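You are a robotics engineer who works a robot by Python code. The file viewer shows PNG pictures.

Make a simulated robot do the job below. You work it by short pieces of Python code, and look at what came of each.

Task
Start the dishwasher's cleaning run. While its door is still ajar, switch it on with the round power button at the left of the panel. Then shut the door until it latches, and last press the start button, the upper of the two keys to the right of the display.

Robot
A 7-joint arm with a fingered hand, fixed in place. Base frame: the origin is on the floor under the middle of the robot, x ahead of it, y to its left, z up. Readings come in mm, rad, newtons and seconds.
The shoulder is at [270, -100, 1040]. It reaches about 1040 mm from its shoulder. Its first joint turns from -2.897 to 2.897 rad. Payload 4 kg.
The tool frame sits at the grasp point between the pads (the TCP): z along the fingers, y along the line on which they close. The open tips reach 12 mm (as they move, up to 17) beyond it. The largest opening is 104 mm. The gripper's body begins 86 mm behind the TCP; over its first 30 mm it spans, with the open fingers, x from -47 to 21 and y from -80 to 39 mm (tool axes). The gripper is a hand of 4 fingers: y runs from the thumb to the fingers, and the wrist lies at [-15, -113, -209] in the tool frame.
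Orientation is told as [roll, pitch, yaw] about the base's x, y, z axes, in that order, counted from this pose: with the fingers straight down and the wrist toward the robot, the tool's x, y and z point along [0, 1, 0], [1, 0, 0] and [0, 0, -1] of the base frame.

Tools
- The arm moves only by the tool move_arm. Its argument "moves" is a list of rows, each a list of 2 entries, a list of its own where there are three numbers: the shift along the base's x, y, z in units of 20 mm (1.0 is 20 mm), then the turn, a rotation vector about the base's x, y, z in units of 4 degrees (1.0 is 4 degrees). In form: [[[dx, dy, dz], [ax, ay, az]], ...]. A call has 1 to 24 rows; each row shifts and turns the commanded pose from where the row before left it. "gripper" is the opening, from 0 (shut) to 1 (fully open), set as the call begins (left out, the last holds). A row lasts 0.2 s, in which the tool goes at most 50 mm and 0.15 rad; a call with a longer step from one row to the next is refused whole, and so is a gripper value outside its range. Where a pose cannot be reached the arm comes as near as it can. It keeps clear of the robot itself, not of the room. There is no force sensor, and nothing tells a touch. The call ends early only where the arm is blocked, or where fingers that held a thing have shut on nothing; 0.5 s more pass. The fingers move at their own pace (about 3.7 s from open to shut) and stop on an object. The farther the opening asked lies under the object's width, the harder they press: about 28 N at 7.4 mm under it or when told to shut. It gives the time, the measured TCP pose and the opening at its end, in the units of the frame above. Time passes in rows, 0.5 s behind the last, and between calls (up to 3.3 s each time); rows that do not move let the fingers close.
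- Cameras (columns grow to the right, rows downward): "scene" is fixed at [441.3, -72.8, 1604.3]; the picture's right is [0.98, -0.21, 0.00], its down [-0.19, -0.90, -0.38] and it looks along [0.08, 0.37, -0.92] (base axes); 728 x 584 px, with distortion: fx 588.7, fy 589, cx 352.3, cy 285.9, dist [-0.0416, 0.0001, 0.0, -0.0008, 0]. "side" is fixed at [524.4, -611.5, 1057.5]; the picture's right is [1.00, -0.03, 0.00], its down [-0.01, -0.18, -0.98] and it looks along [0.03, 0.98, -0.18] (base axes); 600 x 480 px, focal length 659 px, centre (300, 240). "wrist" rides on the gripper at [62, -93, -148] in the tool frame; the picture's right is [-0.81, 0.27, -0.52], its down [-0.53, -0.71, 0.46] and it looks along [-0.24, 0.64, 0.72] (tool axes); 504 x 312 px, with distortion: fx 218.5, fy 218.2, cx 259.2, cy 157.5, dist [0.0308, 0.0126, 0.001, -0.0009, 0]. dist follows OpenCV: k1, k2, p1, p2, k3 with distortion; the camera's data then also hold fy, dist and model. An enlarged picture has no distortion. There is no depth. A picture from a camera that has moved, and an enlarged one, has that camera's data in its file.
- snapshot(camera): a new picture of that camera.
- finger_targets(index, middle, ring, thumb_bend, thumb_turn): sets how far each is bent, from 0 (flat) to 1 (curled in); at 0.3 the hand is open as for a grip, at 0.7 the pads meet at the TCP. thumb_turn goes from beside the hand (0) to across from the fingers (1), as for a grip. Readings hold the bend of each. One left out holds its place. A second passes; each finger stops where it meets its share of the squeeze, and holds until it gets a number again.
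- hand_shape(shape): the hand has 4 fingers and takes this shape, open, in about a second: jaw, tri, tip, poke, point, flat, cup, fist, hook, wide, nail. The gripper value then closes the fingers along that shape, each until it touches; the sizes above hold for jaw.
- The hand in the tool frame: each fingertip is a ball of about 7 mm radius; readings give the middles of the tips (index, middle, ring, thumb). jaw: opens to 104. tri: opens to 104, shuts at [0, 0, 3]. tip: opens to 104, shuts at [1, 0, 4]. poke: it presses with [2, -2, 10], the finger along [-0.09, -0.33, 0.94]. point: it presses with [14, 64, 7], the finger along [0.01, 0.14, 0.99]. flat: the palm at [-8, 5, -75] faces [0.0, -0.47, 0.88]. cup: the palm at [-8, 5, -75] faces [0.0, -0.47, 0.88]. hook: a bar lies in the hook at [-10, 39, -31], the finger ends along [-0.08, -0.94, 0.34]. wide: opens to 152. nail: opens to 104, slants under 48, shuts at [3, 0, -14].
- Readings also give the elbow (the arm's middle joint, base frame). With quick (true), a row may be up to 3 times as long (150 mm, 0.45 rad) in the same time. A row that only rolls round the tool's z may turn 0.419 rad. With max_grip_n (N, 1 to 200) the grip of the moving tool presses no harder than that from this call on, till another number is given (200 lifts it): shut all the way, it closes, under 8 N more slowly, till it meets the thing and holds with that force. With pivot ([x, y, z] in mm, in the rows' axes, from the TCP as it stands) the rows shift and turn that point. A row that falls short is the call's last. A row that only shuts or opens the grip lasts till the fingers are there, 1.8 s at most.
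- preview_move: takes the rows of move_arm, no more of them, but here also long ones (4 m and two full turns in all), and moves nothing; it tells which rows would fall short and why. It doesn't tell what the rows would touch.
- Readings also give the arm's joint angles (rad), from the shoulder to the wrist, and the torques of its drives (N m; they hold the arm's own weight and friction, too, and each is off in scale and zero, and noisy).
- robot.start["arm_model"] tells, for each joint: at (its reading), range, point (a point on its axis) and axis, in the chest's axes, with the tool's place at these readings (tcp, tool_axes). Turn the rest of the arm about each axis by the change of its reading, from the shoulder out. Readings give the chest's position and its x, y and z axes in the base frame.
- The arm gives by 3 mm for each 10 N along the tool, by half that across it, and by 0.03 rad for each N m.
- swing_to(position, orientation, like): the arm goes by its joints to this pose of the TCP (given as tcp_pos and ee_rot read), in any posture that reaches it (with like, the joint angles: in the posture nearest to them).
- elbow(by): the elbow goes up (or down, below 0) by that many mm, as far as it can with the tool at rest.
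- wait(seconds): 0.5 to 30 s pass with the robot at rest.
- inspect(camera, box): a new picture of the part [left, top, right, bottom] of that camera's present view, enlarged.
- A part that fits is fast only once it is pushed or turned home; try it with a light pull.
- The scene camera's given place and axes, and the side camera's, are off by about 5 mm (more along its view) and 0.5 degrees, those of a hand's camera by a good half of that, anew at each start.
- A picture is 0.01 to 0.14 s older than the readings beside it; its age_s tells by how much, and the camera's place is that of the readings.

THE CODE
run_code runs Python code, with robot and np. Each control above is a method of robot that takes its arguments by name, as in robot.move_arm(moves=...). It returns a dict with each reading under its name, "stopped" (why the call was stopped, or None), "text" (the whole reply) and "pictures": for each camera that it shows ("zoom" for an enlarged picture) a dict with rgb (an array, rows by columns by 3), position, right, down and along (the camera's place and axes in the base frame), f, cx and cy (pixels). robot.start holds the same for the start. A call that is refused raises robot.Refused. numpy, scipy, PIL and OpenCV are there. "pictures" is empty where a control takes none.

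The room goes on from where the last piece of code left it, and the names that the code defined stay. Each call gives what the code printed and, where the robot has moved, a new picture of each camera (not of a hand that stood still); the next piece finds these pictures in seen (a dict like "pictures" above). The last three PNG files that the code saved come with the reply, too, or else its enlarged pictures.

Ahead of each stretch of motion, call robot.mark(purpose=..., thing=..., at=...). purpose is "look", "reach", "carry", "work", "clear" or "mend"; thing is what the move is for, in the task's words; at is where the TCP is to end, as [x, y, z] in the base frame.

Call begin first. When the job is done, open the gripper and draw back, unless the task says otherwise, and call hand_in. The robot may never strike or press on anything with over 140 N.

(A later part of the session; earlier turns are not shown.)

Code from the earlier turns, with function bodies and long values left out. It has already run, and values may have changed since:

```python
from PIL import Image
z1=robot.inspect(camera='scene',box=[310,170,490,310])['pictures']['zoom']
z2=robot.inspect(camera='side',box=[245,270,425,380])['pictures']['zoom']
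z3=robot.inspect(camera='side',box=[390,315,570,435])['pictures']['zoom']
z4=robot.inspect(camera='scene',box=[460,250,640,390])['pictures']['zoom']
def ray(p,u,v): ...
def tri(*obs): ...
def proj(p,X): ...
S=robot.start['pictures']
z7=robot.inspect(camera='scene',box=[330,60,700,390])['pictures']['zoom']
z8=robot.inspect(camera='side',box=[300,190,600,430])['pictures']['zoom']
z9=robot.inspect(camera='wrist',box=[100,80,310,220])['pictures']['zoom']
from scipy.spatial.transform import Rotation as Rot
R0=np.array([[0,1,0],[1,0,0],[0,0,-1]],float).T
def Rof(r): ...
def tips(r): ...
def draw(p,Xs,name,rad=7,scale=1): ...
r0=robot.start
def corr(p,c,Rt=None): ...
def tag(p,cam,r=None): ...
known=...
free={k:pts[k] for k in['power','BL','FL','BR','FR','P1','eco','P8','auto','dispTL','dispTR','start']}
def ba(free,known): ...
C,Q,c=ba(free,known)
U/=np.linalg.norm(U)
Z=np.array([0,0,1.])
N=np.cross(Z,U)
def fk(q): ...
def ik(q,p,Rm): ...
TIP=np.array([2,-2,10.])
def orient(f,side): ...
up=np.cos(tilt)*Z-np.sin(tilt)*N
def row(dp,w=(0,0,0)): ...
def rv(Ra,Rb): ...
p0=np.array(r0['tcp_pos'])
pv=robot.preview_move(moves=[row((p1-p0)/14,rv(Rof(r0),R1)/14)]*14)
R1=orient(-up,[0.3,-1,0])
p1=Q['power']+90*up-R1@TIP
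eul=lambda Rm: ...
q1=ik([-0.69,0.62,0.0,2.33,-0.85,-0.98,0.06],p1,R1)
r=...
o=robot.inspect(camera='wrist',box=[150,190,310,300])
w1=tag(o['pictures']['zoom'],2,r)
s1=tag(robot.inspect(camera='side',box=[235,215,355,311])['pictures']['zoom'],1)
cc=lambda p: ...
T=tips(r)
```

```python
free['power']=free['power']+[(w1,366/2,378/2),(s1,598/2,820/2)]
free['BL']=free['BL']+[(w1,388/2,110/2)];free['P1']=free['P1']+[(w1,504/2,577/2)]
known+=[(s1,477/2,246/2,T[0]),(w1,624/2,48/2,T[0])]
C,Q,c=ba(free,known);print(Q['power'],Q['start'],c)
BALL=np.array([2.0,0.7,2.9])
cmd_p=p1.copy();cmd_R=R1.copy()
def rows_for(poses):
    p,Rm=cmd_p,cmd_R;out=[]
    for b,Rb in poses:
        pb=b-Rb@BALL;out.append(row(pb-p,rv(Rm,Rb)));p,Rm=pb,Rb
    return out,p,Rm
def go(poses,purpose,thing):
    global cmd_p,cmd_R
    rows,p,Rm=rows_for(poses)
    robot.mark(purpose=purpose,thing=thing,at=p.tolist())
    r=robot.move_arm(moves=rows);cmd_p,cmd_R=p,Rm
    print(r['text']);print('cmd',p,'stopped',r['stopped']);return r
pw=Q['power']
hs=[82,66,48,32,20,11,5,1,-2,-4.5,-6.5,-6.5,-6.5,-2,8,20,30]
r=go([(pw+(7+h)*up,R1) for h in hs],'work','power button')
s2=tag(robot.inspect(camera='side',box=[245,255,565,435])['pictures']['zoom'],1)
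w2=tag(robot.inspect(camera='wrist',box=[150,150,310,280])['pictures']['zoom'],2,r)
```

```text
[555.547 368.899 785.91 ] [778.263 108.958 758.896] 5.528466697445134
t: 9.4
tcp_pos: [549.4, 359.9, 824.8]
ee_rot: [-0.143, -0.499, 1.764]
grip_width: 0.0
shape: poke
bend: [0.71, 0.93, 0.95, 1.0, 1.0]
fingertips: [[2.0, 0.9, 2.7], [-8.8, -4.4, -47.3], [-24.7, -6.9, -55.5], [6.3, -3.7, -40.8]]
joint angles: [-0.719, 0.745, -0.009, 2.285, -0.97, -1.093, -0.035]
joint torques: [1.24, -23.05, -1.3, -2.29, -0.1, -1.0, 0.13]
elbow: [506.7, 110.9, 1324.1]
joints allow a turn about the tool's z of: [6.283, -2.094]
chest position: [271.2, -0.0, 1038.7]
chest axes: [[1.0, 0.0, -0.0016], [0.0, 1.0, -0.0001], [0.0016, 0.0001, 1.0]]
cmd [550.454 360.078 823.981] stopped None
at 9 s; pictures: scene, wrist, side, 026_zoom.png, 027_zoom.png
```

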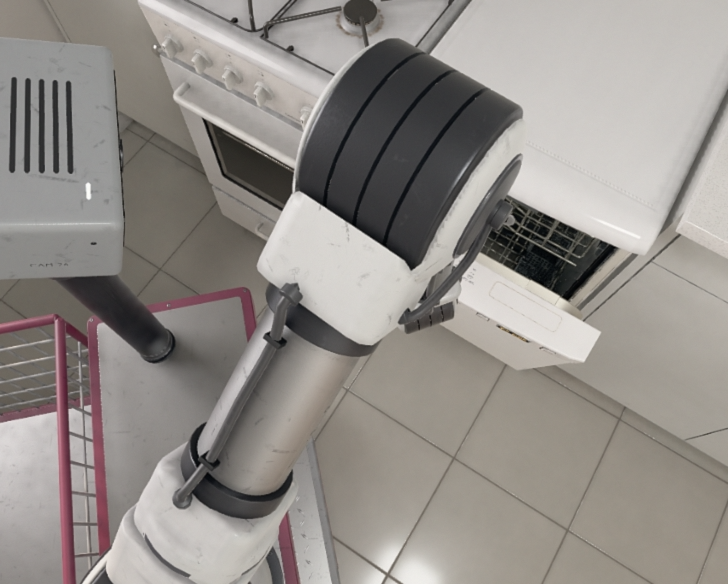

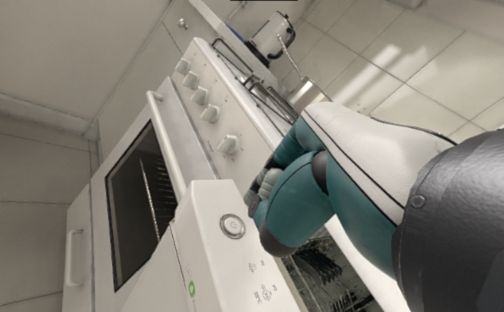

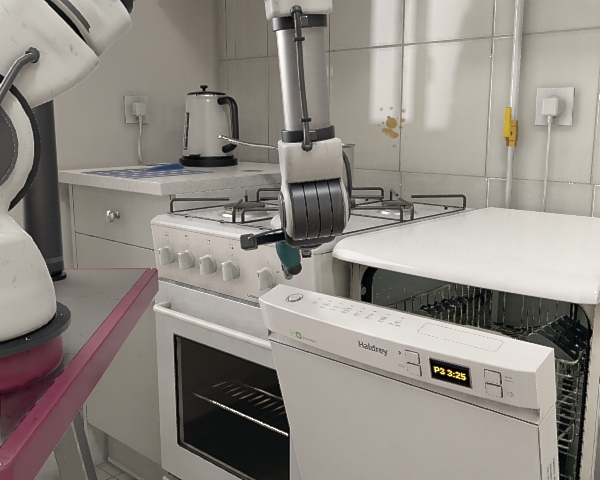

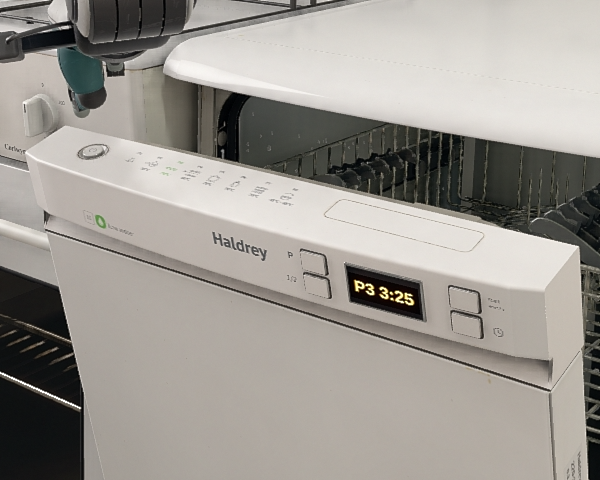

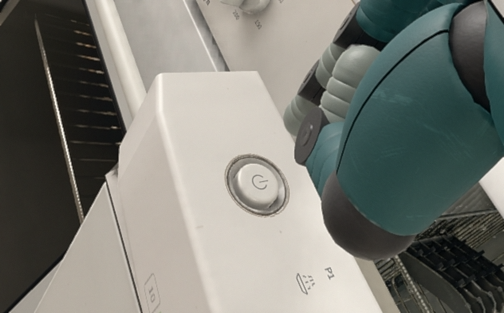

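```python
D=lambda X:np.array([X@U,X@N,X[2]]);B=lambda u,n,z:u*U+n*N+z*Z
def onplane(p,u,v,nn,c0):
    o,d=ray(cc(p),u,v);return o+d*(c0-o@nn)/(d@nn)
def tric(*obs): return tri(*[(cc(p),u,v) for p,u,v in obs])
for k in Q:print(k,D(Q[k]))
uL=Q['BL']@U;uR=Q['BR']@U
for nm,ob in dict(topL=[(z7,136,108),(z8,65,131),(z9,110,97)],topR=[(z7,588,345),(z8,593,229)]).items():
    X,e=tric(*ob);print(nm,D(X),e)
print('topL side',D(onplane(s1,972/2,410/2,U,uL)))
print('frame L side',D(onplane(z2,353,35,U,uL)),D(onplane(z2,351,150,U,uL)))
print('door bottom',D(onplane(z1,256,472,U,uL)),D(onplane(z4,229,488,U,uR)))
print('door skin top R',D(onplane(z3,497,407,U,uR)),D(onplane(z3,551,337,U,uR)))
X,e=tric((z1,503,487),(z2,384,305));print('H',D(X),e)
X,e=tric((z1,600,545),(z2,467,330));print('y',D(X),e)
X,e=tric((z1,245,335),(z2,178,273));print('drop',D(X),e)
X,e=tric((z4,90,277),(z3,73,180));print('P key',D(X),e)
print('top front mid',D(onplane(z7,350,248,Z,817)))
```

```text
power [131.842 653.71  785.91 ]
BL [ 74.017 680.577 791.547]
FL [ 74.694 631.321 778.204]
BR [522.31  680.569 791.736]
FR [522.522 631.581 777.778]
P1 [171.312 666.713 787.755]
eco [212.427 657.331 784.826]
P8 [319.649 668.234 788.446]
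auto [319.796 657.374 785.977]
dispTL [390.976 621.561 763.947]
dispTR [446.463 624.631 764.529]
start [473.138 627.459 758.896]
topL [ 73.187 813.292 817.925] [1.6, 0.2, 1.5]
topR [523.869 814.    816.895] [1.2, 1.2]
topL side [ 74.017 811.664 817.225]
frame L side [ 74.017 864.835 794.92 ] [ 74.017 864.343 729.979]
door bottom [ 74.017 818.995 107.196] [522.31  846.689  36.311]
door skin top R [522.31  652.751 705.532] [522.31  697.867 716.362]
H [281.896 624.192 753.33 ] [0.1, 0.1]
y [324.469 623.174 753.588] [0.4, 0.4]
drop [160.131 631.794 737.132] [0.1, 0.1]
P key [366.479 621.609 757.691] [0.1, 0.1]
top front mid [311.459 789.531 817.   ]
at 9 s; pictures: none, as the robot has not moved
```

```python
FLo=np.array([631.4,778.0]);FLc=np.array([813.5,814.0]);th0=np.radians(15.6)
R2d=lambda a:np.array([[np.cos(a),-np.sin(a)],[np.sin(a),np.cos(a)]])
H=np.linalg.solve(np.eye(2)-R2d(th0),FLo-R2d(th0)@FLc);print('hinge',H)
def door(u,into,upv,th):
    nz=H+R2d(th)@(FLc+[into,upv]-H);return B(u,*nz)
R2=orient(N*np.cos(.17)-Z*np.sin(.17),U+0.2*Z)
b0=cmd_p+cmd_R@BALL;b3=door(265,-20.3-22,-23,th0);print(D(b0),D(b3))
b1=B(165,595,838);b2=B(262,535,775)
w=rv(R1,R2);print(np.degrees(np.linalg.norm(w)))
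n=13;poses=[]
for i in range(1,n+1):
    t=i/n;s=0.6*(3*t*t-2*t**3)+0.4*t
    poses.append(((1-s)**3*b0+3*s*(1-s)**2*b1+3*s*s*(1-s)*b2+s**3*b3,Rot.from_rotvec(w*s).as_matrix()@R1))
push=[(door(265,-20.3,-23,np.radians(a)),R2) for a in np.linspace(15.6,-2,8)]
q=np.array(r['joint angles'])
for b,Rm in poses+push+[(B(473,770,797),R2),(B(473,805,797),R2)]:
    q=ik(q,b-Rm@BALL,Rm);Ps=fk(q)[2];print(D(b).round(),D(b+Rm@[-3,-50,-45]).round(),q.round(2),Ps[5].round())
pv=robot.preview_move(moves=rows_for(poses+push+[(B(265,770,797),R2),(B(473,770,797),R2),(B(473,805,797),R2)])[0]);print(pv['text'])
```

```text
hinge [853.853 131.319]
[131.842 643.759 821.547] [265.    596.843 744.472]
74.19305512878663
[136. 638. 823.] [189. 599. 838.] [-0.71  0.75 -0.02  2.3  -0.98 -1.12 -0.1 ] [571. 152. 953.]
[144. 629. 824.] [197. 590. 838.] [-0.71  0.75 -0.04  2.33 -0.98 -1.17 -0.19] [567. 138. 951.]
[154. 618. 824.] [208. 580. 837.] [-0.7   0.76 -0.06  2.37 -1.   -1.23 -0.31] [563. 120. 945.]
[168. 606. 820.] [223. 569. 832.] [-0.68  0.78 -0.09  2.4  -1.03 -1.31 -0.46] [561.  99. 937.]
[184. 594. 814.] [240. 559. 826.] [-0.66  0.82 -0.13  2.42 -1.07 -1.39 -0.61] [562.  75. 924.]
[201. 583. 806.] [258. 549. 816.] [-0.63  0.87 -0.16  2.43 -1.13 -1.47 -0.78] [565.  52. 908.]
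[218. 575. 795.] [277. 543. 805.] [-0.6   0.93 -0.2   2.42 -1.19 -1.54 -0.94] [570.  31. 890.]
[234. 571. 784.] [293. 541. 794.] [-0.58  0.99 -0.23  2.39 -1.25 -1.6  -1.09] [578.  13. 871.]
[247. 571. 773.] [307. 542. 782.] [-0.56  1.05 -0.25  2.35 -1.3  -1.64 -1.22] [589.   2. 853.]
[256. 575. 763.] [317. 548. 772.] [-0.54  1.09 -0.26  2.31 -1.34 -1.67 -1.33] [600.  -4. 836.]
[261. 582. 754.] [323. 556. 764.] [-0.54  1.13 -0.27  2.26 -1.36 -1.69 -1.41] [611.  -5. 823.]
[264. 590. 748.] [326. 565. 759.] [-0.54  1.15 -0.27  2.22 -1.37 -1.69 -1.47] [620.  -2. 812.]
[265. 597. 744.] [327. 573. 755.] [-0.54  1.17 -0.27  2.19 -1.37 -1.7  -1.51] [627.   1. 805.]
[265. 618. 750.] [327. 594. 761.] [-0.55  1.15 -0.26  2.15 -1.36 -1.68 -1.45] [642.  16. 811.]
[265. 645. 760.] [327. 621. 771.] [-0.57  1.12 -0.25  2.1  -1.34 -1.65 -1.37] [662.  36. 821.]
[265. 673. 769.] [327. 649. 779.] [-0.58  1.1  -0.25  2.04 -1.32 -1.63 -1.3 ] [681.  55. 829.]
[265. 701. 776.] [327. 677. 786.] [-0.59  1.09 -0.24  1.98 -1.31 -1.6  -1.23] [701.  75. 837.]
[265. 730. 782.] [327. 706. 793.] [-0.6   1.09 -0.23  1.91 -1.29 -1.57 -1.16] [722.  95. 843.]
[265. 758. 787.] [327. 734. 797.] [-0.61  1.1  -0.23  1.83 -1.28 -1.55 -1.09] [742. 116. 848.]
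[265. 787. 790.] [327. 763. 801.] [-0.62  1.11 -0.22  1.74 -1.28 -1.52 -1.02] [762. 136. 851.]
[265. 816. 793.] [327. 792. 803.] [-0.62  1.13 -0.22  1.65 -1.27 -1.49 -0.95] [783. 157. 854.]
[473. 770. 797.] [535. 746. 807.] [-0.34  1.22 -0.35  1.43 -1.48 -1.72 -0.84] [897. -23. 858.]
[473. 805. 797.] [535. 781. 807.] [-0.35  1.26 -0.33  1.31 -1.46 -1.69 -0.76] [922.   2. 858.]
every row is in reach
fingertips at the last pose, as now bent (base frame): [[904.0, 234.0, 797.0], [889.0, 191.0, 819.0], [892.0, 186.0, 837.0], [888.0, 194.0, 803.0]]
at 9 s; pictures: scene, wrist, side
```

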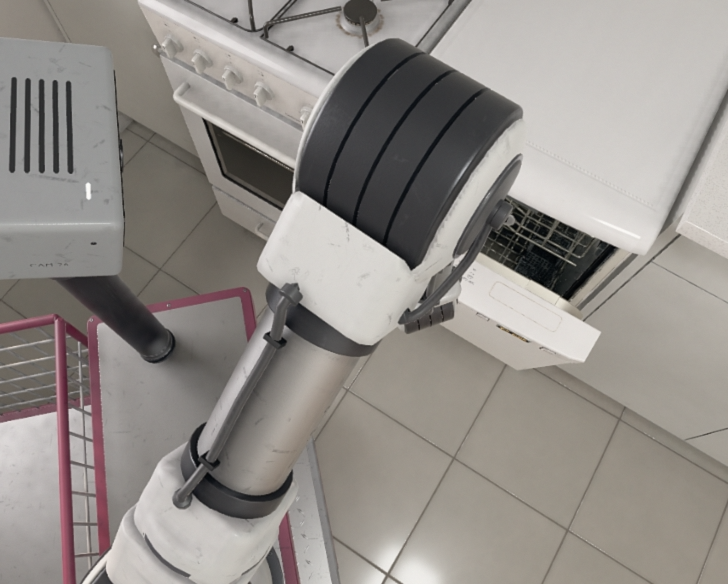

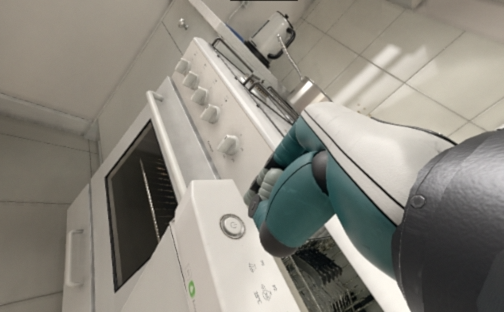

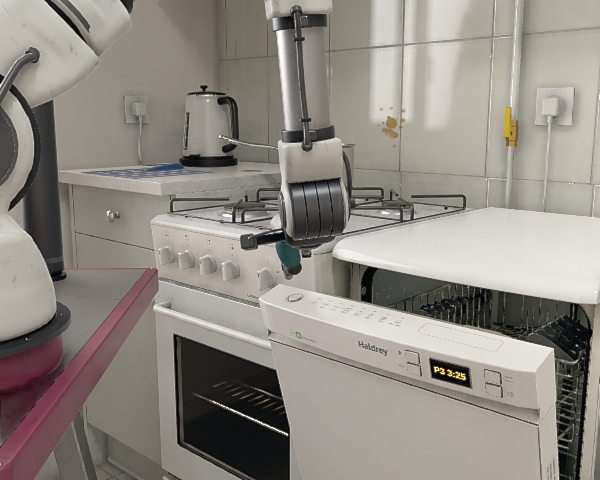

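```python
r=go(poses,'reach','dishwasher door');r_pre=r
s3=tag(robot.inspect(camera='side',box=[280,260,500,436])['pictures']['zoom'],1)
w3=tag(robot.inspect(camera='wrist',box=[160,140,380,310])['pictures']['zoom'],2,r)
```

```text
t: 12.2
tcp_pos: [607.4, 231.1, 748.2]
ee_rot: [-1.321, -0.075, 2.688]
grip_width: 0.0
shape: poke
bend: [0.71, 0.93, 0.95, 1.0, 1.0]
fingertips: [[2.0, 0.9, 2.7], [-8.8, -4.4, -47.3], [-24.7, -6.9, -55.5], [6.3, -3.7, -40.8]]
joint angles: [-0.532, 1.162, -0.257, 2.199, -1.382, -1.689, -1.517]
joint torques: [1.14, -26.11, -3.53, 1.8, -0.34, -1.16, 0.08]
elbow: [624.3, 96.2, 1175.7]
joints allow a turn about the tool's z of: [6.283, -1.745]
chest position: [273.0, 0.4, 1037.5]
chest axes: [[1.0, -0.0001, -0.0019], [0.0001, 1.0, 0.0], [0.0019, 0.0, 1.0]]
cmd [609.242 232.053 747.072] stopped None
at 12 s; pictures: scene, wrist, side, 032_zoom.png, 033_zoom.png
```

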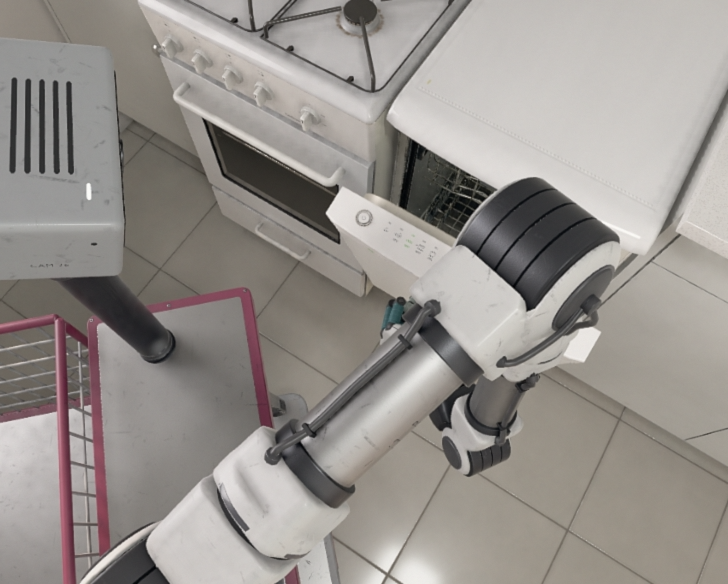

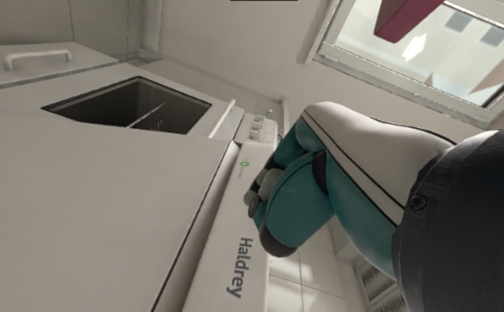

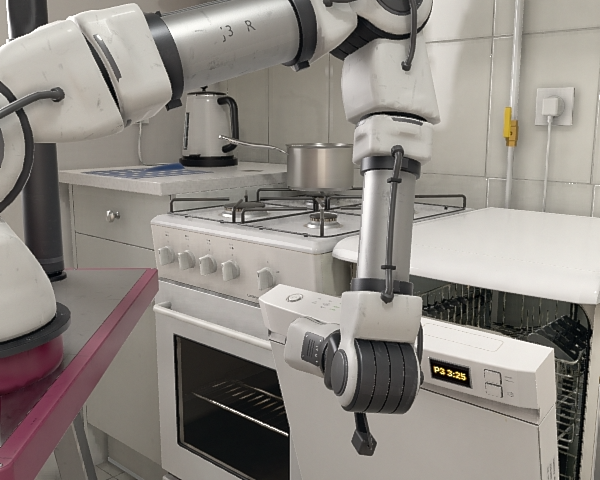

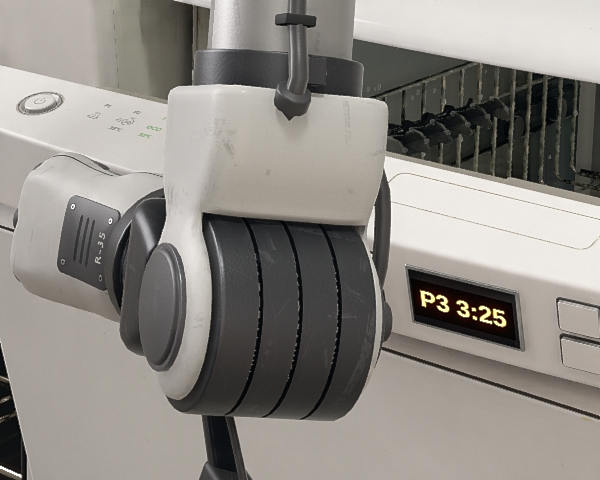

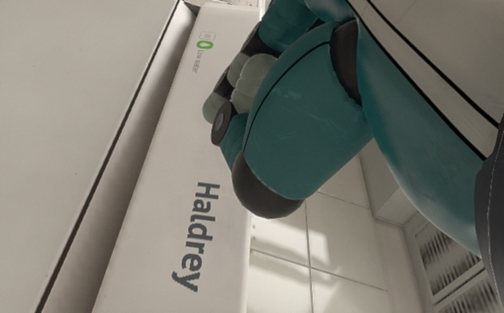

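```python
angs=[16.6,15.8,15.0,14.0,12.7,11.3,9.9,8.5,7.1,5.7,4.4,3.3,2.4,1.7,1.1,0.6,0.2,-0.2,-0.5,-0.7,-0.7]
r=go([(door(265,-20.3,-23,np.radians(a)),R2) for a in angs],'work','dishwasher door')
print('ball',D(tips(r)[0]),'cmd',D(cmd_p+cmd_R@BALL))
s4=tag(robot.inspect(camera='side',box=[320,200,600,424])['pictures']['zoom'],1)
w4=tag(robot.inspect(camera='wrist',box=[160,140,380,310])['pictures']['zoom'],2,r)
c4=tag(robot.inspect(camera='scene',box=[360,90,520,218])['pictures']['zoom'],0)
```

```text
t: 16.5
tcp_pos: [748.6, 371.2, 791.8]
ee_rot: [-1.316, -0.079, 2.691]
grip_width: 0.0
shape: poke
bend: [0.7, 0.93, 0.95, 1.0, 1.0]
fingertips: [[2.0, 1.4, 2.7], [-8.8, -4.4, -47.3], [-24.7, -6.9, -55.5], [6.3, -3.7, -40.8]]
joint angles: [-0.614, 1.115, -0.216, 1.721, -1.283, -1.51, -0.995]
joint torques: [0.87, -35.5, -2.48, -10.43, 4.64, -0.49, -0.23]
elbow: [596.9, 120.5, 1190.8]
joints allow a turn about the tool's z of: [6.283, -1.745]
chest position: [271.4, -0.8, 1039.4]
chest axes: [[1.0, -0.0002, -0.0015], [0.0002, 1.0, 0.0006], [0.0015, -0.0006, 1.0]]
cmd [753.819 376.57  794.292] stopped None
ball [264.49  793.339 789.303] cmd [265.    801.264 791.692]
at 17 s; pictures: scene, wrist, side, 036_zoom.png, 037_zoom.png, 038_zoom.png
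```

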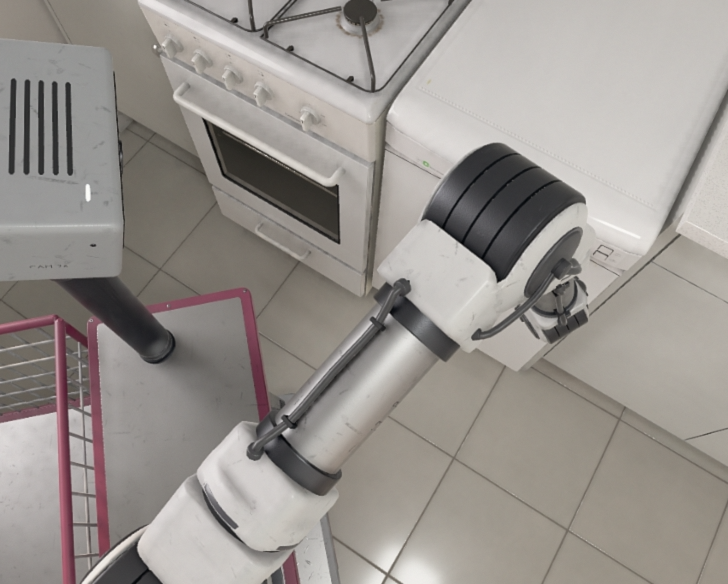

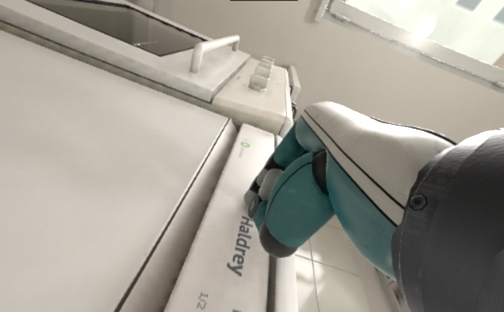

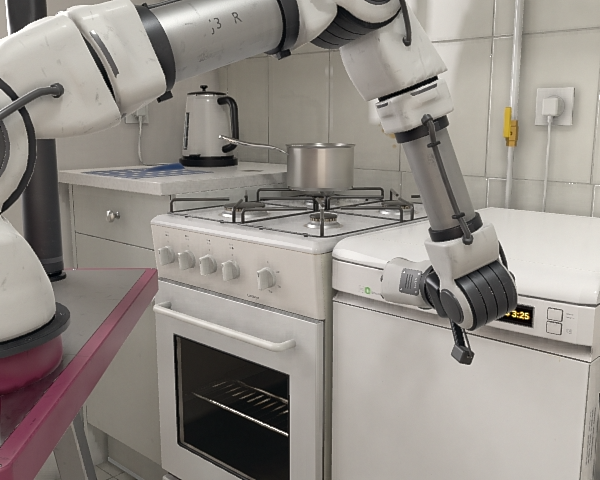

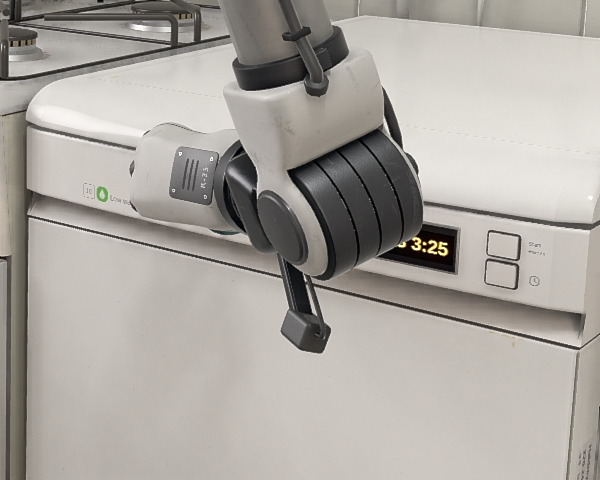

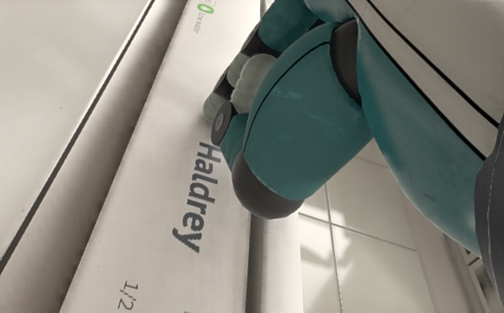

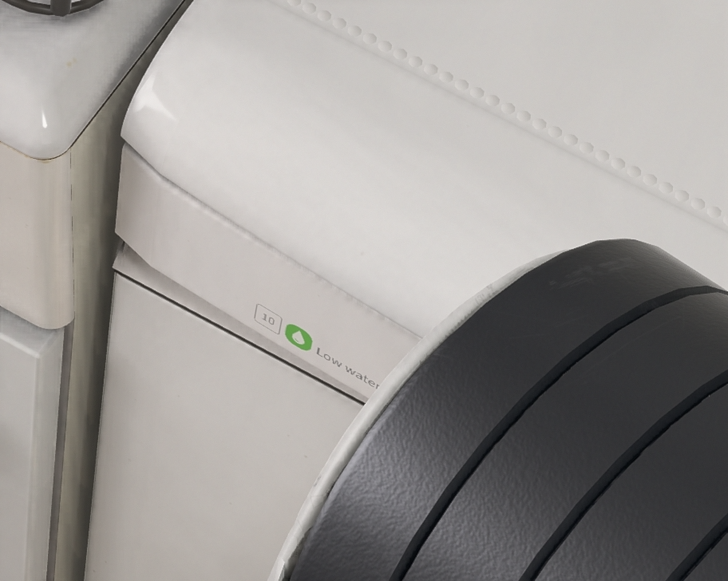

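```python
s5=tag(robot.inspect(camera='side',box=[500,285,600,365])['pictures']['zoom'],1)
c5=tag(robot.inspect(camera='scene',box=[570,205,690,301])['pictures']['zoom'],0)
s6=tag(robot.inspect(camera='side',box=[300,230,400,310])['pictures']['zoom'],1)
q=np.array(r['joint angles']);x,_,Ps,As=fk(q);Jv=np.cross(As,x-Ps)/1000
print(Jv@N, np.array(r['joint torques'])-np.array(r_pre['joint torques']))
```

```text
[-0.004 -0.242  0.039 -0.362  0.18   0.035 -0.021] [ -0.27  -9.39   1.05 -12.23   4.98   0.67  -0.31]
at 17 s; pictures: 040_zoom.png, 041_zoom.png, 042_zoom.png
```

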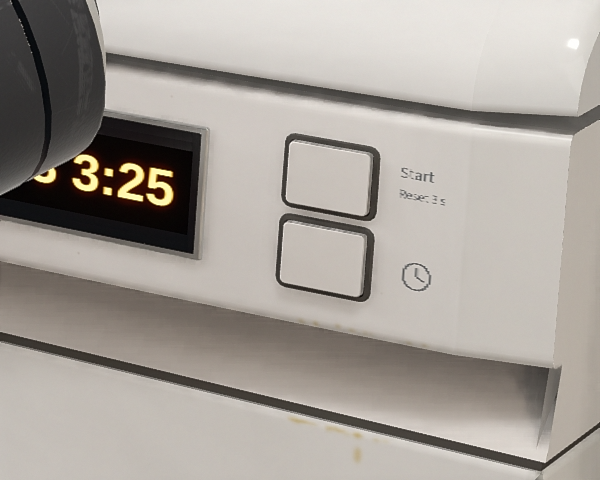

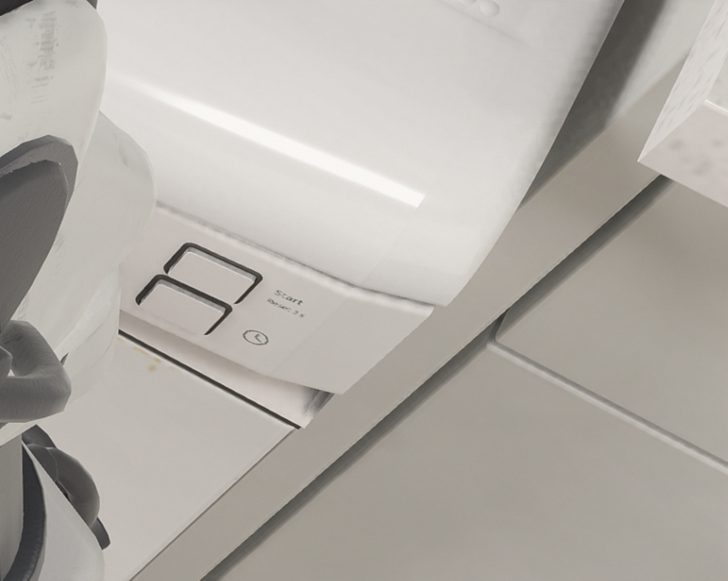

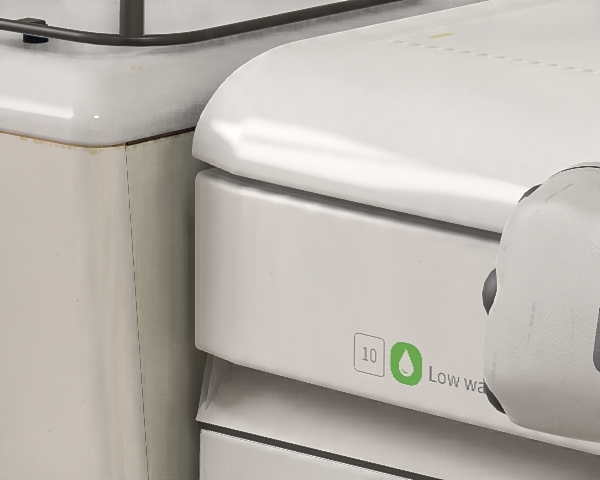

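```python
for nm,ob in dict(topR=[(s5,580,117),(c5,447,305)],doorR=[(s5,571,133),(c5,434,306)],panelR=[(s5,555,366),(c5,342,394)],skinR=[(s5,542,467),(c5,299,428)],
  topL=[(s6,192,156),(c4,121,136)],doorL=[(s6,196,172),(c4,123,144)],panelL=[(s6,196,348),(c4,115,233)],skinL=[(s6,199,425),(c4,113,269)],
  drop=[(s6,406,363),(c4,299,337)],start=[(s5,327,178),(c5,210,277)],clockkey=[(s5,321,258),(c5,181,309)]).items():
    X,e=tric(*ob);print(nm,D(X),e)
print('open: panelR',D(onplane(z3,493,352,U,uR)),'FR',D(onplane(z3,485,228,U,uR)))
print('bottom R now',D(onplane(S['scene'],520,370,U,uR)))
c6=tag(robot.inspect(camera='scene',box=[490,240,670,384])['pictures']['zoom'],0)
s7=tag(robot.inspect(camera='side',box=[450,360,600,480])['pictures']['zoom'],1)
```

```text
topR [523.2   813.914 816.429] [0.3, 0.3]
doorR [521.378 814.76  812.287] [0.3, 0.3]
panelR [521.886 814.66  758.991] [0.0, 0.0]
skinR [520.762 814.587 735.163] [0.1, 0.1]
topL [ 72.613 813.265 816.835] [0.3, 0.3]
doorL [ 73.369 814.109 811.988] [0.2, 0.2]
panelL [ 73.261 814.554 758.504] [0.0, 0.0]
skinL [ 73.526 815.522 734.676] [0.2, 0.2]
drop [159.323 803.331 771.707] [0.3, 0.3]
start [473.33  803.496 794.631] [0.2, 0.2]
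clockkey [473.339 803.28  775.882] [0.2, 0.2]
open: panelR [522.31  645.924 728.346] FR [522.31  631.958 777.592]
bottom R now [522.31  827.135  98.756]
at 17 s; pictures: 043_zoom.png, 044_zoom.png
```

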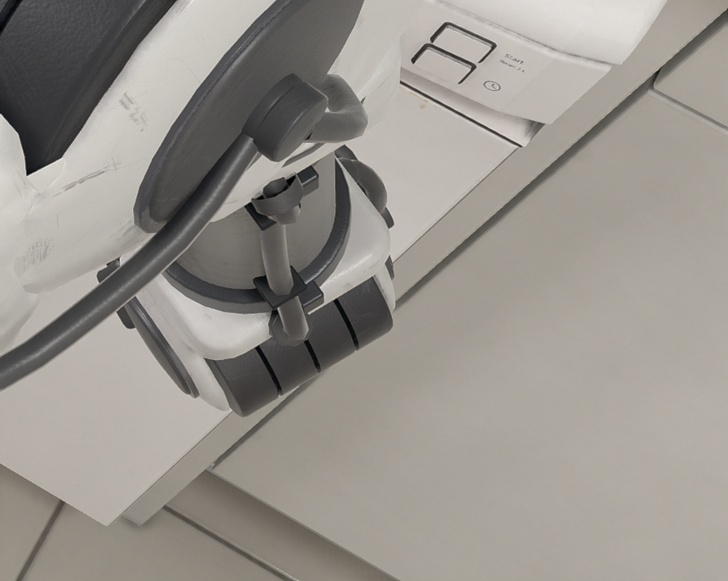

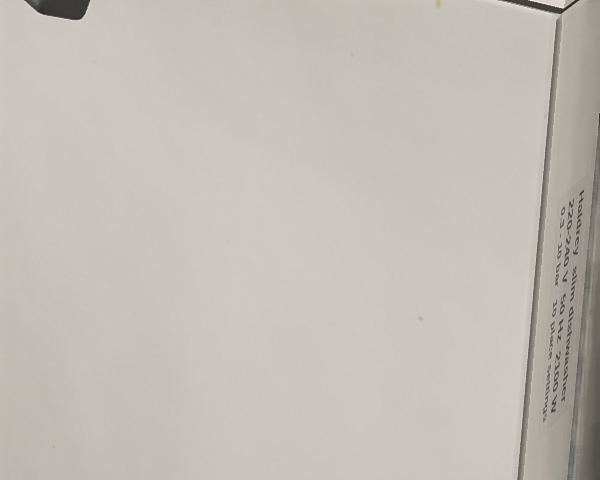

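```python
path=[(265,796,791.7),(265,787,791.7),(269,775,792),(286,765,792.3),(316,760,792.7),(352,758,793),(390,758,793.5),(425,760,794),(452,764,794.4),(468,770,794.6),(473.3,776,794.8),(473.3,778,794.8)]
r=go([(B(*p),R2) for p in path],'reach','start button');r3=r
T=tips(r);print('ball',D(T[0]))
w5=tag(robot.inspect(camera='wrist',box=[180,150,310,240])['pictures']['zoom'],2,r)
s8=tag(robot.inspect(camera='side',box=[300,230,400,310])['pictures']['zoom'],1)
c7=tag(robot.inspect(camera='scene',box=[540,205,660,301])['pictures']['zoom'],0)
ST=B(473.3,803,794.6)
draw(cc(w5),[T[0],ST,B(473.3,803,775.9)],'a.png',scale=2);draw(cc(c7),[T[0],ST],'b.png');Image.fromarray(s8['rgb']).save('c.png')
```

```text
t: 19.3
tcp_pos: [885.7, 211.8, 798.0]
ee_rot: [-1.318, -0.076, 2.685]
grip_width: 0.0
shape: poke
bend: [0.71, 0.93, 0.95, 1.0, 1.0]
fingertips: [[2.3, 0.4, 2.6], [-8.8, -4.4, -47.3], [-24.7, -6.9, -55.5], [6.3, -3.7, -40.8]]
joint angles: [-0.333, 1.227, -0.328, 1.403, -1.489, -1.703, -0.822]
joint torques: [0.91, -32.03, -4.7, -4.25, 0.66, -0.92, 0.1]
elbow: [663.4, 21.7, 1146.3]
joints allow a turn about the tool's z of: [6.283, -2.793]
chest position: [271.7, -0.1, 1038.2]
chest axes: [[1.0, -0.0001, -0.002], [0.0001, 1.0, 0.0003], [0.002, -0.0003, 1.0]]
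cmd [884.625 212.802 797.4  ] stopped None
ball [475.145 777.788 795.161]
at 19 s; pictures: scene, wrist, side, a.png, b.png, c.png
```

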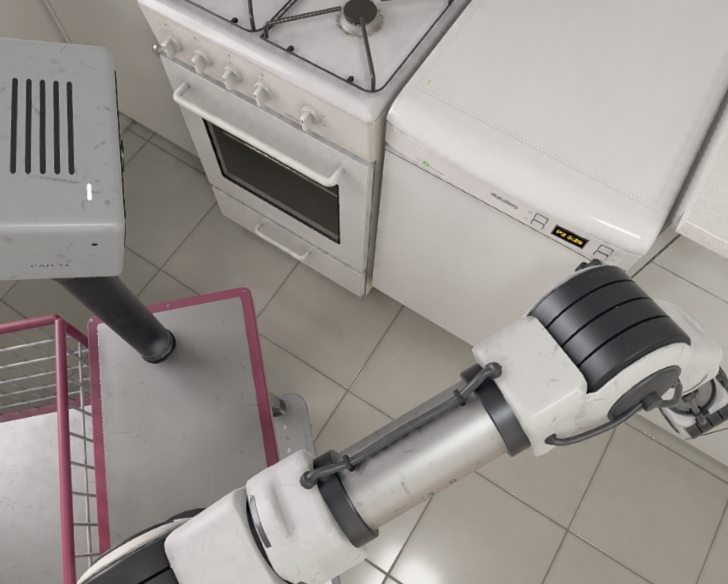

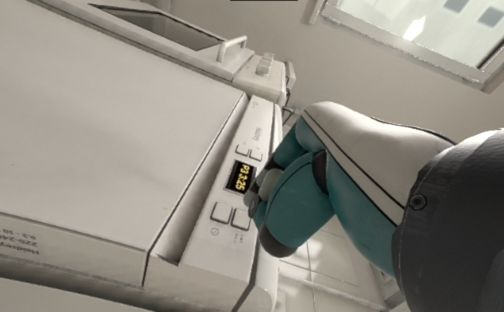

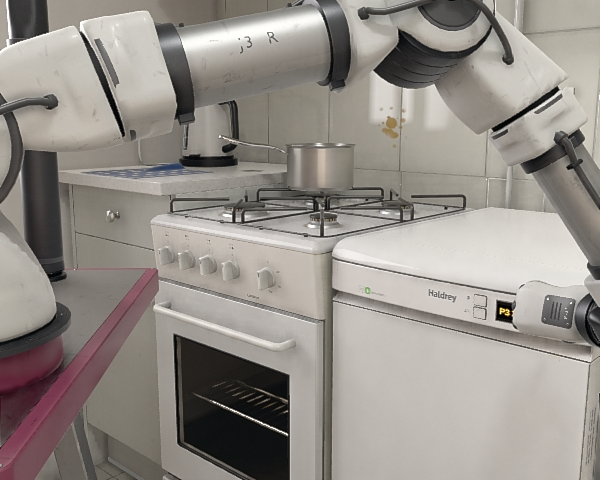

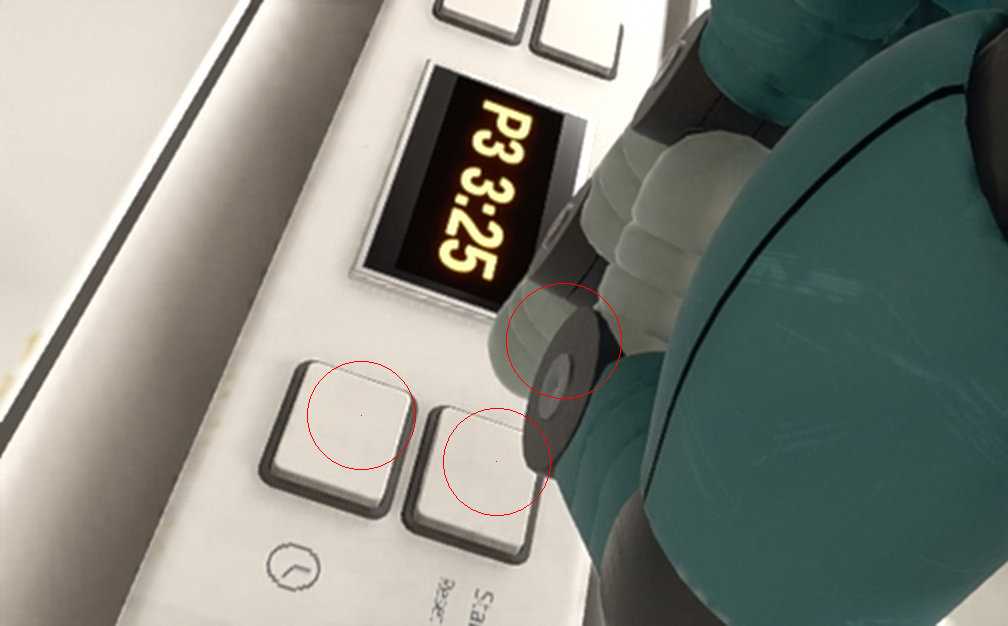

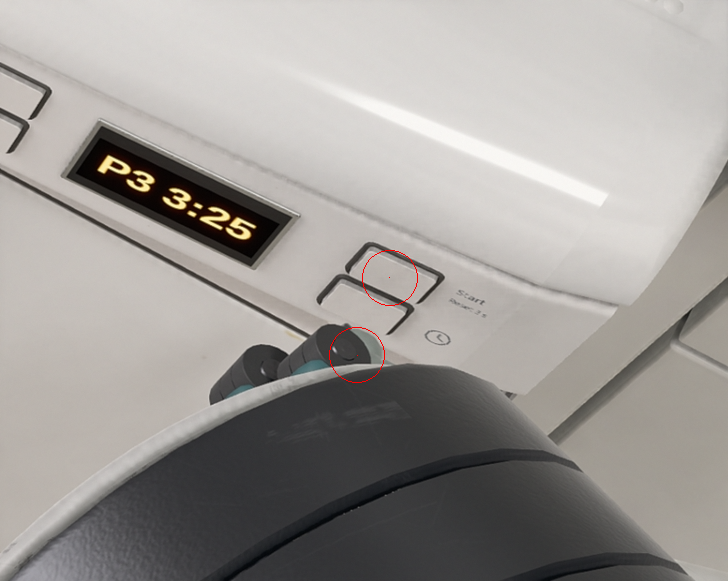

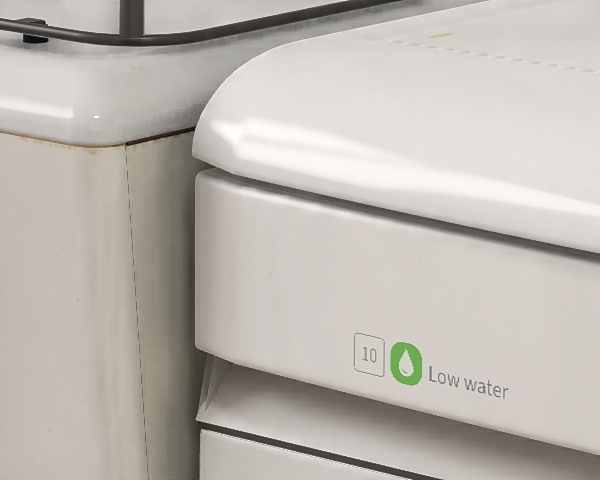

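```python
ns=[785,791,795,798,800,801.5,801.5,801.5,796,786,774,762]
r=go([(B(473.0,n_,795.2),R2) for n_ in ns],'work','start button')
w6=tag(robot.inspect(camera='wrist',box=[180,150,310,240])['pictures']['zoom'],2,r)
c8=tag(robot.inspect(camera='scene',box=[520,195,640,291])['pictures']['zoom'],0)
```

```text
t: 22.2
tcp_pos: [874.2, 200.6, 798.4]
ee_rot: [-1.321, -0.076, 2.685]
grip_width: 0.0
shape: poke
bend: [0.71, 0.93, 0.95, 1.0, 1.0]
fingertips: [[1.9, 0.1, 2.9], [-8.8, -4.4, -47.3], [-24.7, -6.9, -55.5], [6.3, -3.7, -40.8]]
joint angles: [-0.339, 1.21, -0.349, 1.459, -1.491, -1.724, -0.86]
joint torques: [1.04, -31.2, -5.3, -4.35, 0.39, -1.07, 0.15]
elbow: [660.8, 20.6, 1153.0]
joints allow a turn about the tool's z of: [6.283, -2.793]
chest position: [271.7, -0.1, 1038.2]
chest axes: [[1.0, 0.0001, -0.002], [-0.0001, 1.0, 0.0003], [0.002, -0.0003, 1.0]]
cmd [873.097 201.703 797.8  ] stopped None
at 22 s; pictures: scene, wrist, side, 051_zoom.png, 052_zoom.png
```

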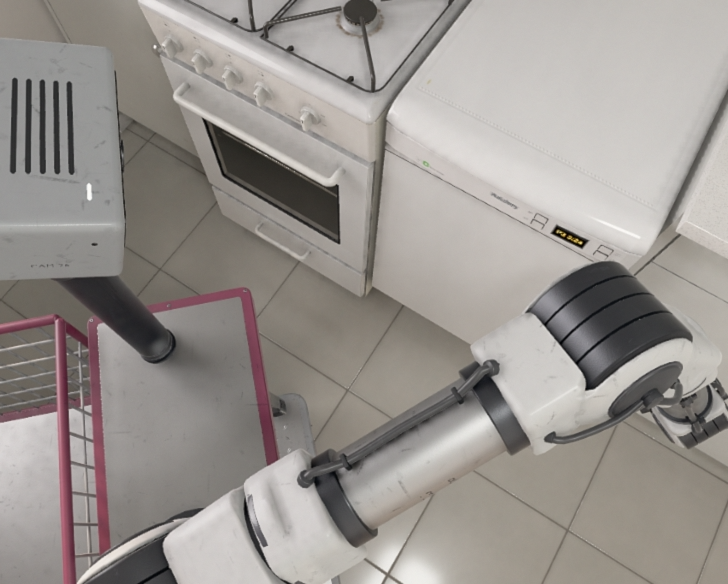

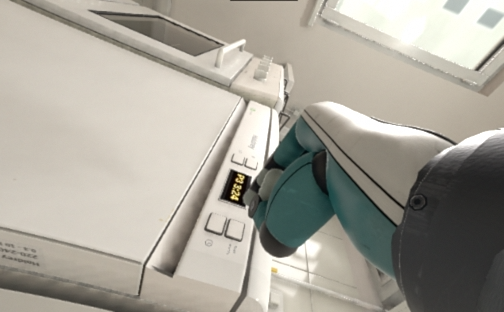

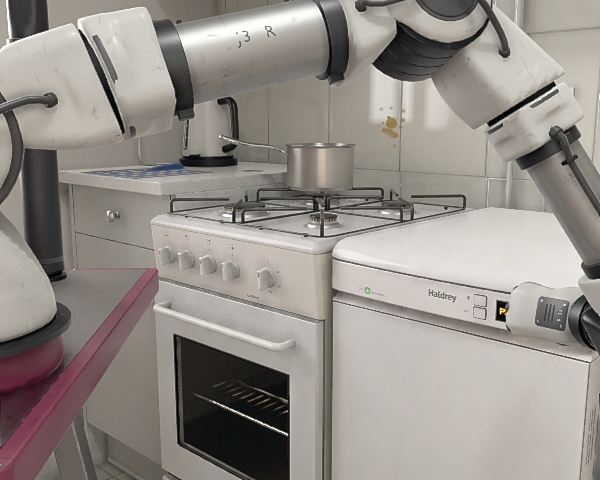

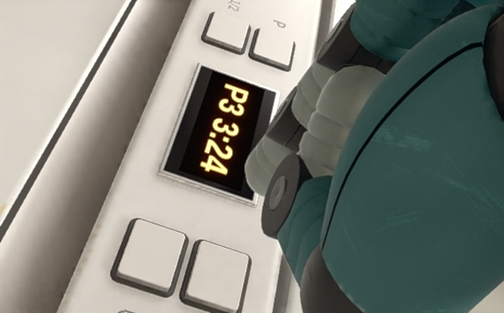

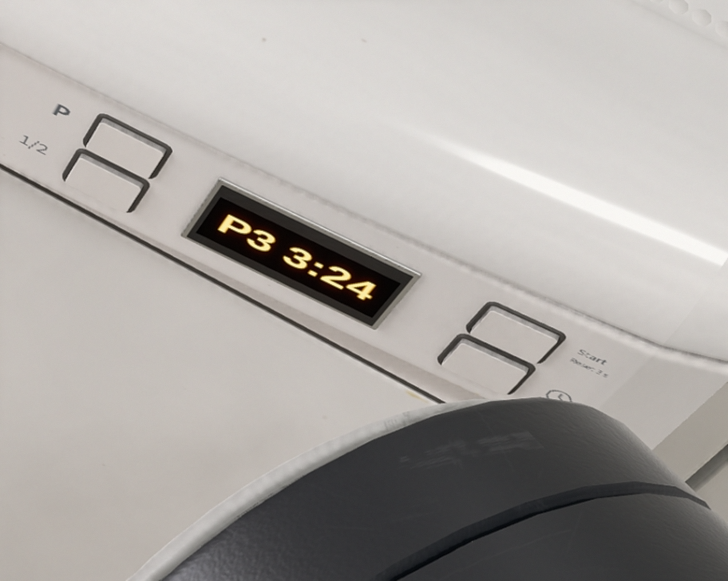

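```python
a=B(473,762,795.2);b=B(440,620,880)
r=go([(a+(b-a)*s,R2) for s in [.07,.21,.4,.6,.79,.93,1]],'clear','dishwasher')
r=robot.hand_shape(shape='jaw');print(r['text'])
s9=robot.inspect(camera='side',box=[320,200,600,424])
c9=robot.inspect(camera='scene',box=[500,180,670,316])
```

```text
t: 24.0
tcp_pos: [748.9, 124.1, 882.9]
ee_rot: [-1.322, -0.076, 2.684]
grip_width: 0.0
shape: poke
bend: [0.71, 0.93, 0.95, 1.0, 1.0]
fingertips: [[1.9, 0.1, 2.9], [-8.8, -4.4, -47.3], [-24.7, -6.9, -55.5], [6.3, -3.7, -40.8]]
joint angles: [-0.272, 0.89, -0.356, 1.988, -1.7, -1.733, -1.112]
joint torques: [0.84, -25.37, -4.98, -2.74, 0.07, -1.17, 0.14]
elbow: [614.0, -17.4, 1277.9]
joints allow a turn about the tool's z of: [6.283, -1.92]
chest position: [271.6, -0.3, 1038.2]
chest axes: [[1.0, 0.0001, -0.0019], [-0.0001, 1.0, 0.0006], [0.0019, -0.0006, 1.0]]
cmd [749.337 124.654 882.6  ] stopped None
t: 24.9
tcp_pos: [749.2, 124.2, 882.5]
ee_rot: [-1.319, -0.077, 2.686]
grip_width: 96.7
shape: jaw
bend: [0.32, 0.32, 0.37, 0.34, 0.97]
fingertips: [[5.6, 54.7, 4.1], [-12.8, 56.7, 4.3], [-28.4, 49.9, 1.7], [-0.8, -54.6, 2.9]]
joint angles: [-0.272, 0.892, -0.356, 1.984, -1.702, -1.733, -1.11]
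joint torques: [0.99, -26.03, -4.63, -2.51, 0.09, -1.18, 0.1]
elbow: [614.0, -17.4, 1277.9]
chest position: [271.6, -0.3, 1038.2]
chest axes: [[1.0, 0.0, -0.0019], [0.0, 1.0, 0.0005], [0.0019, -0.0005, 1.0]]
at 25 s; pictures: scene, wrist, side, 056_zoom.png, 057_zoom.png
```

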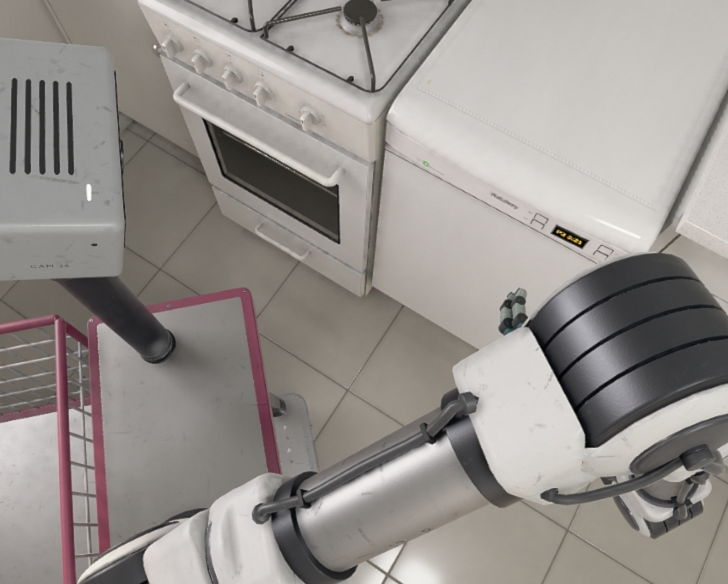

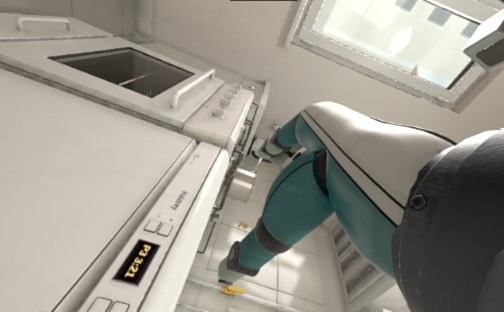

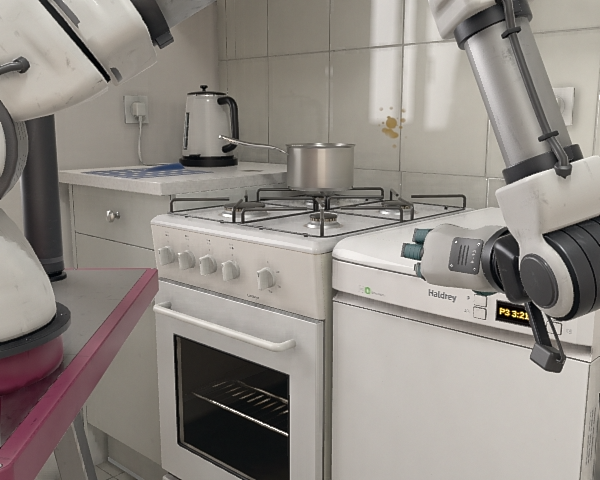

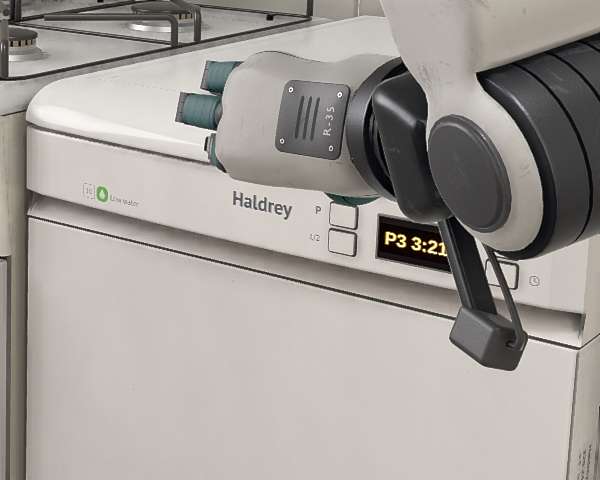

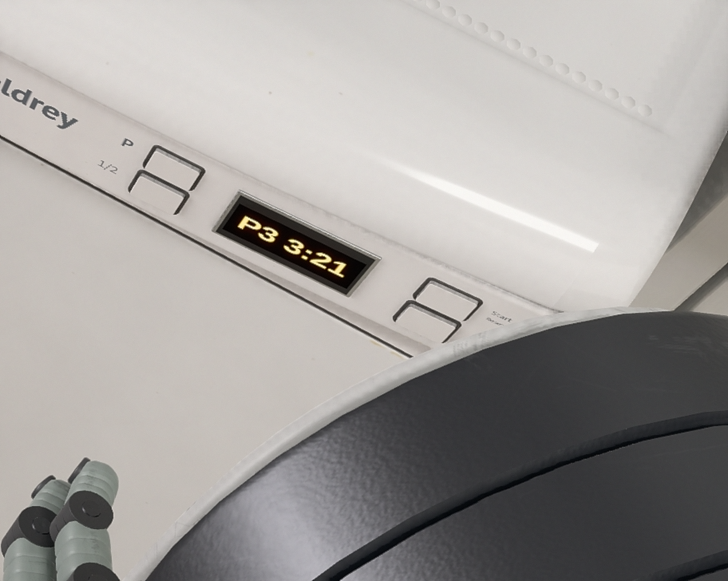

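Request:
hand_in()

```text
Handed in.
```

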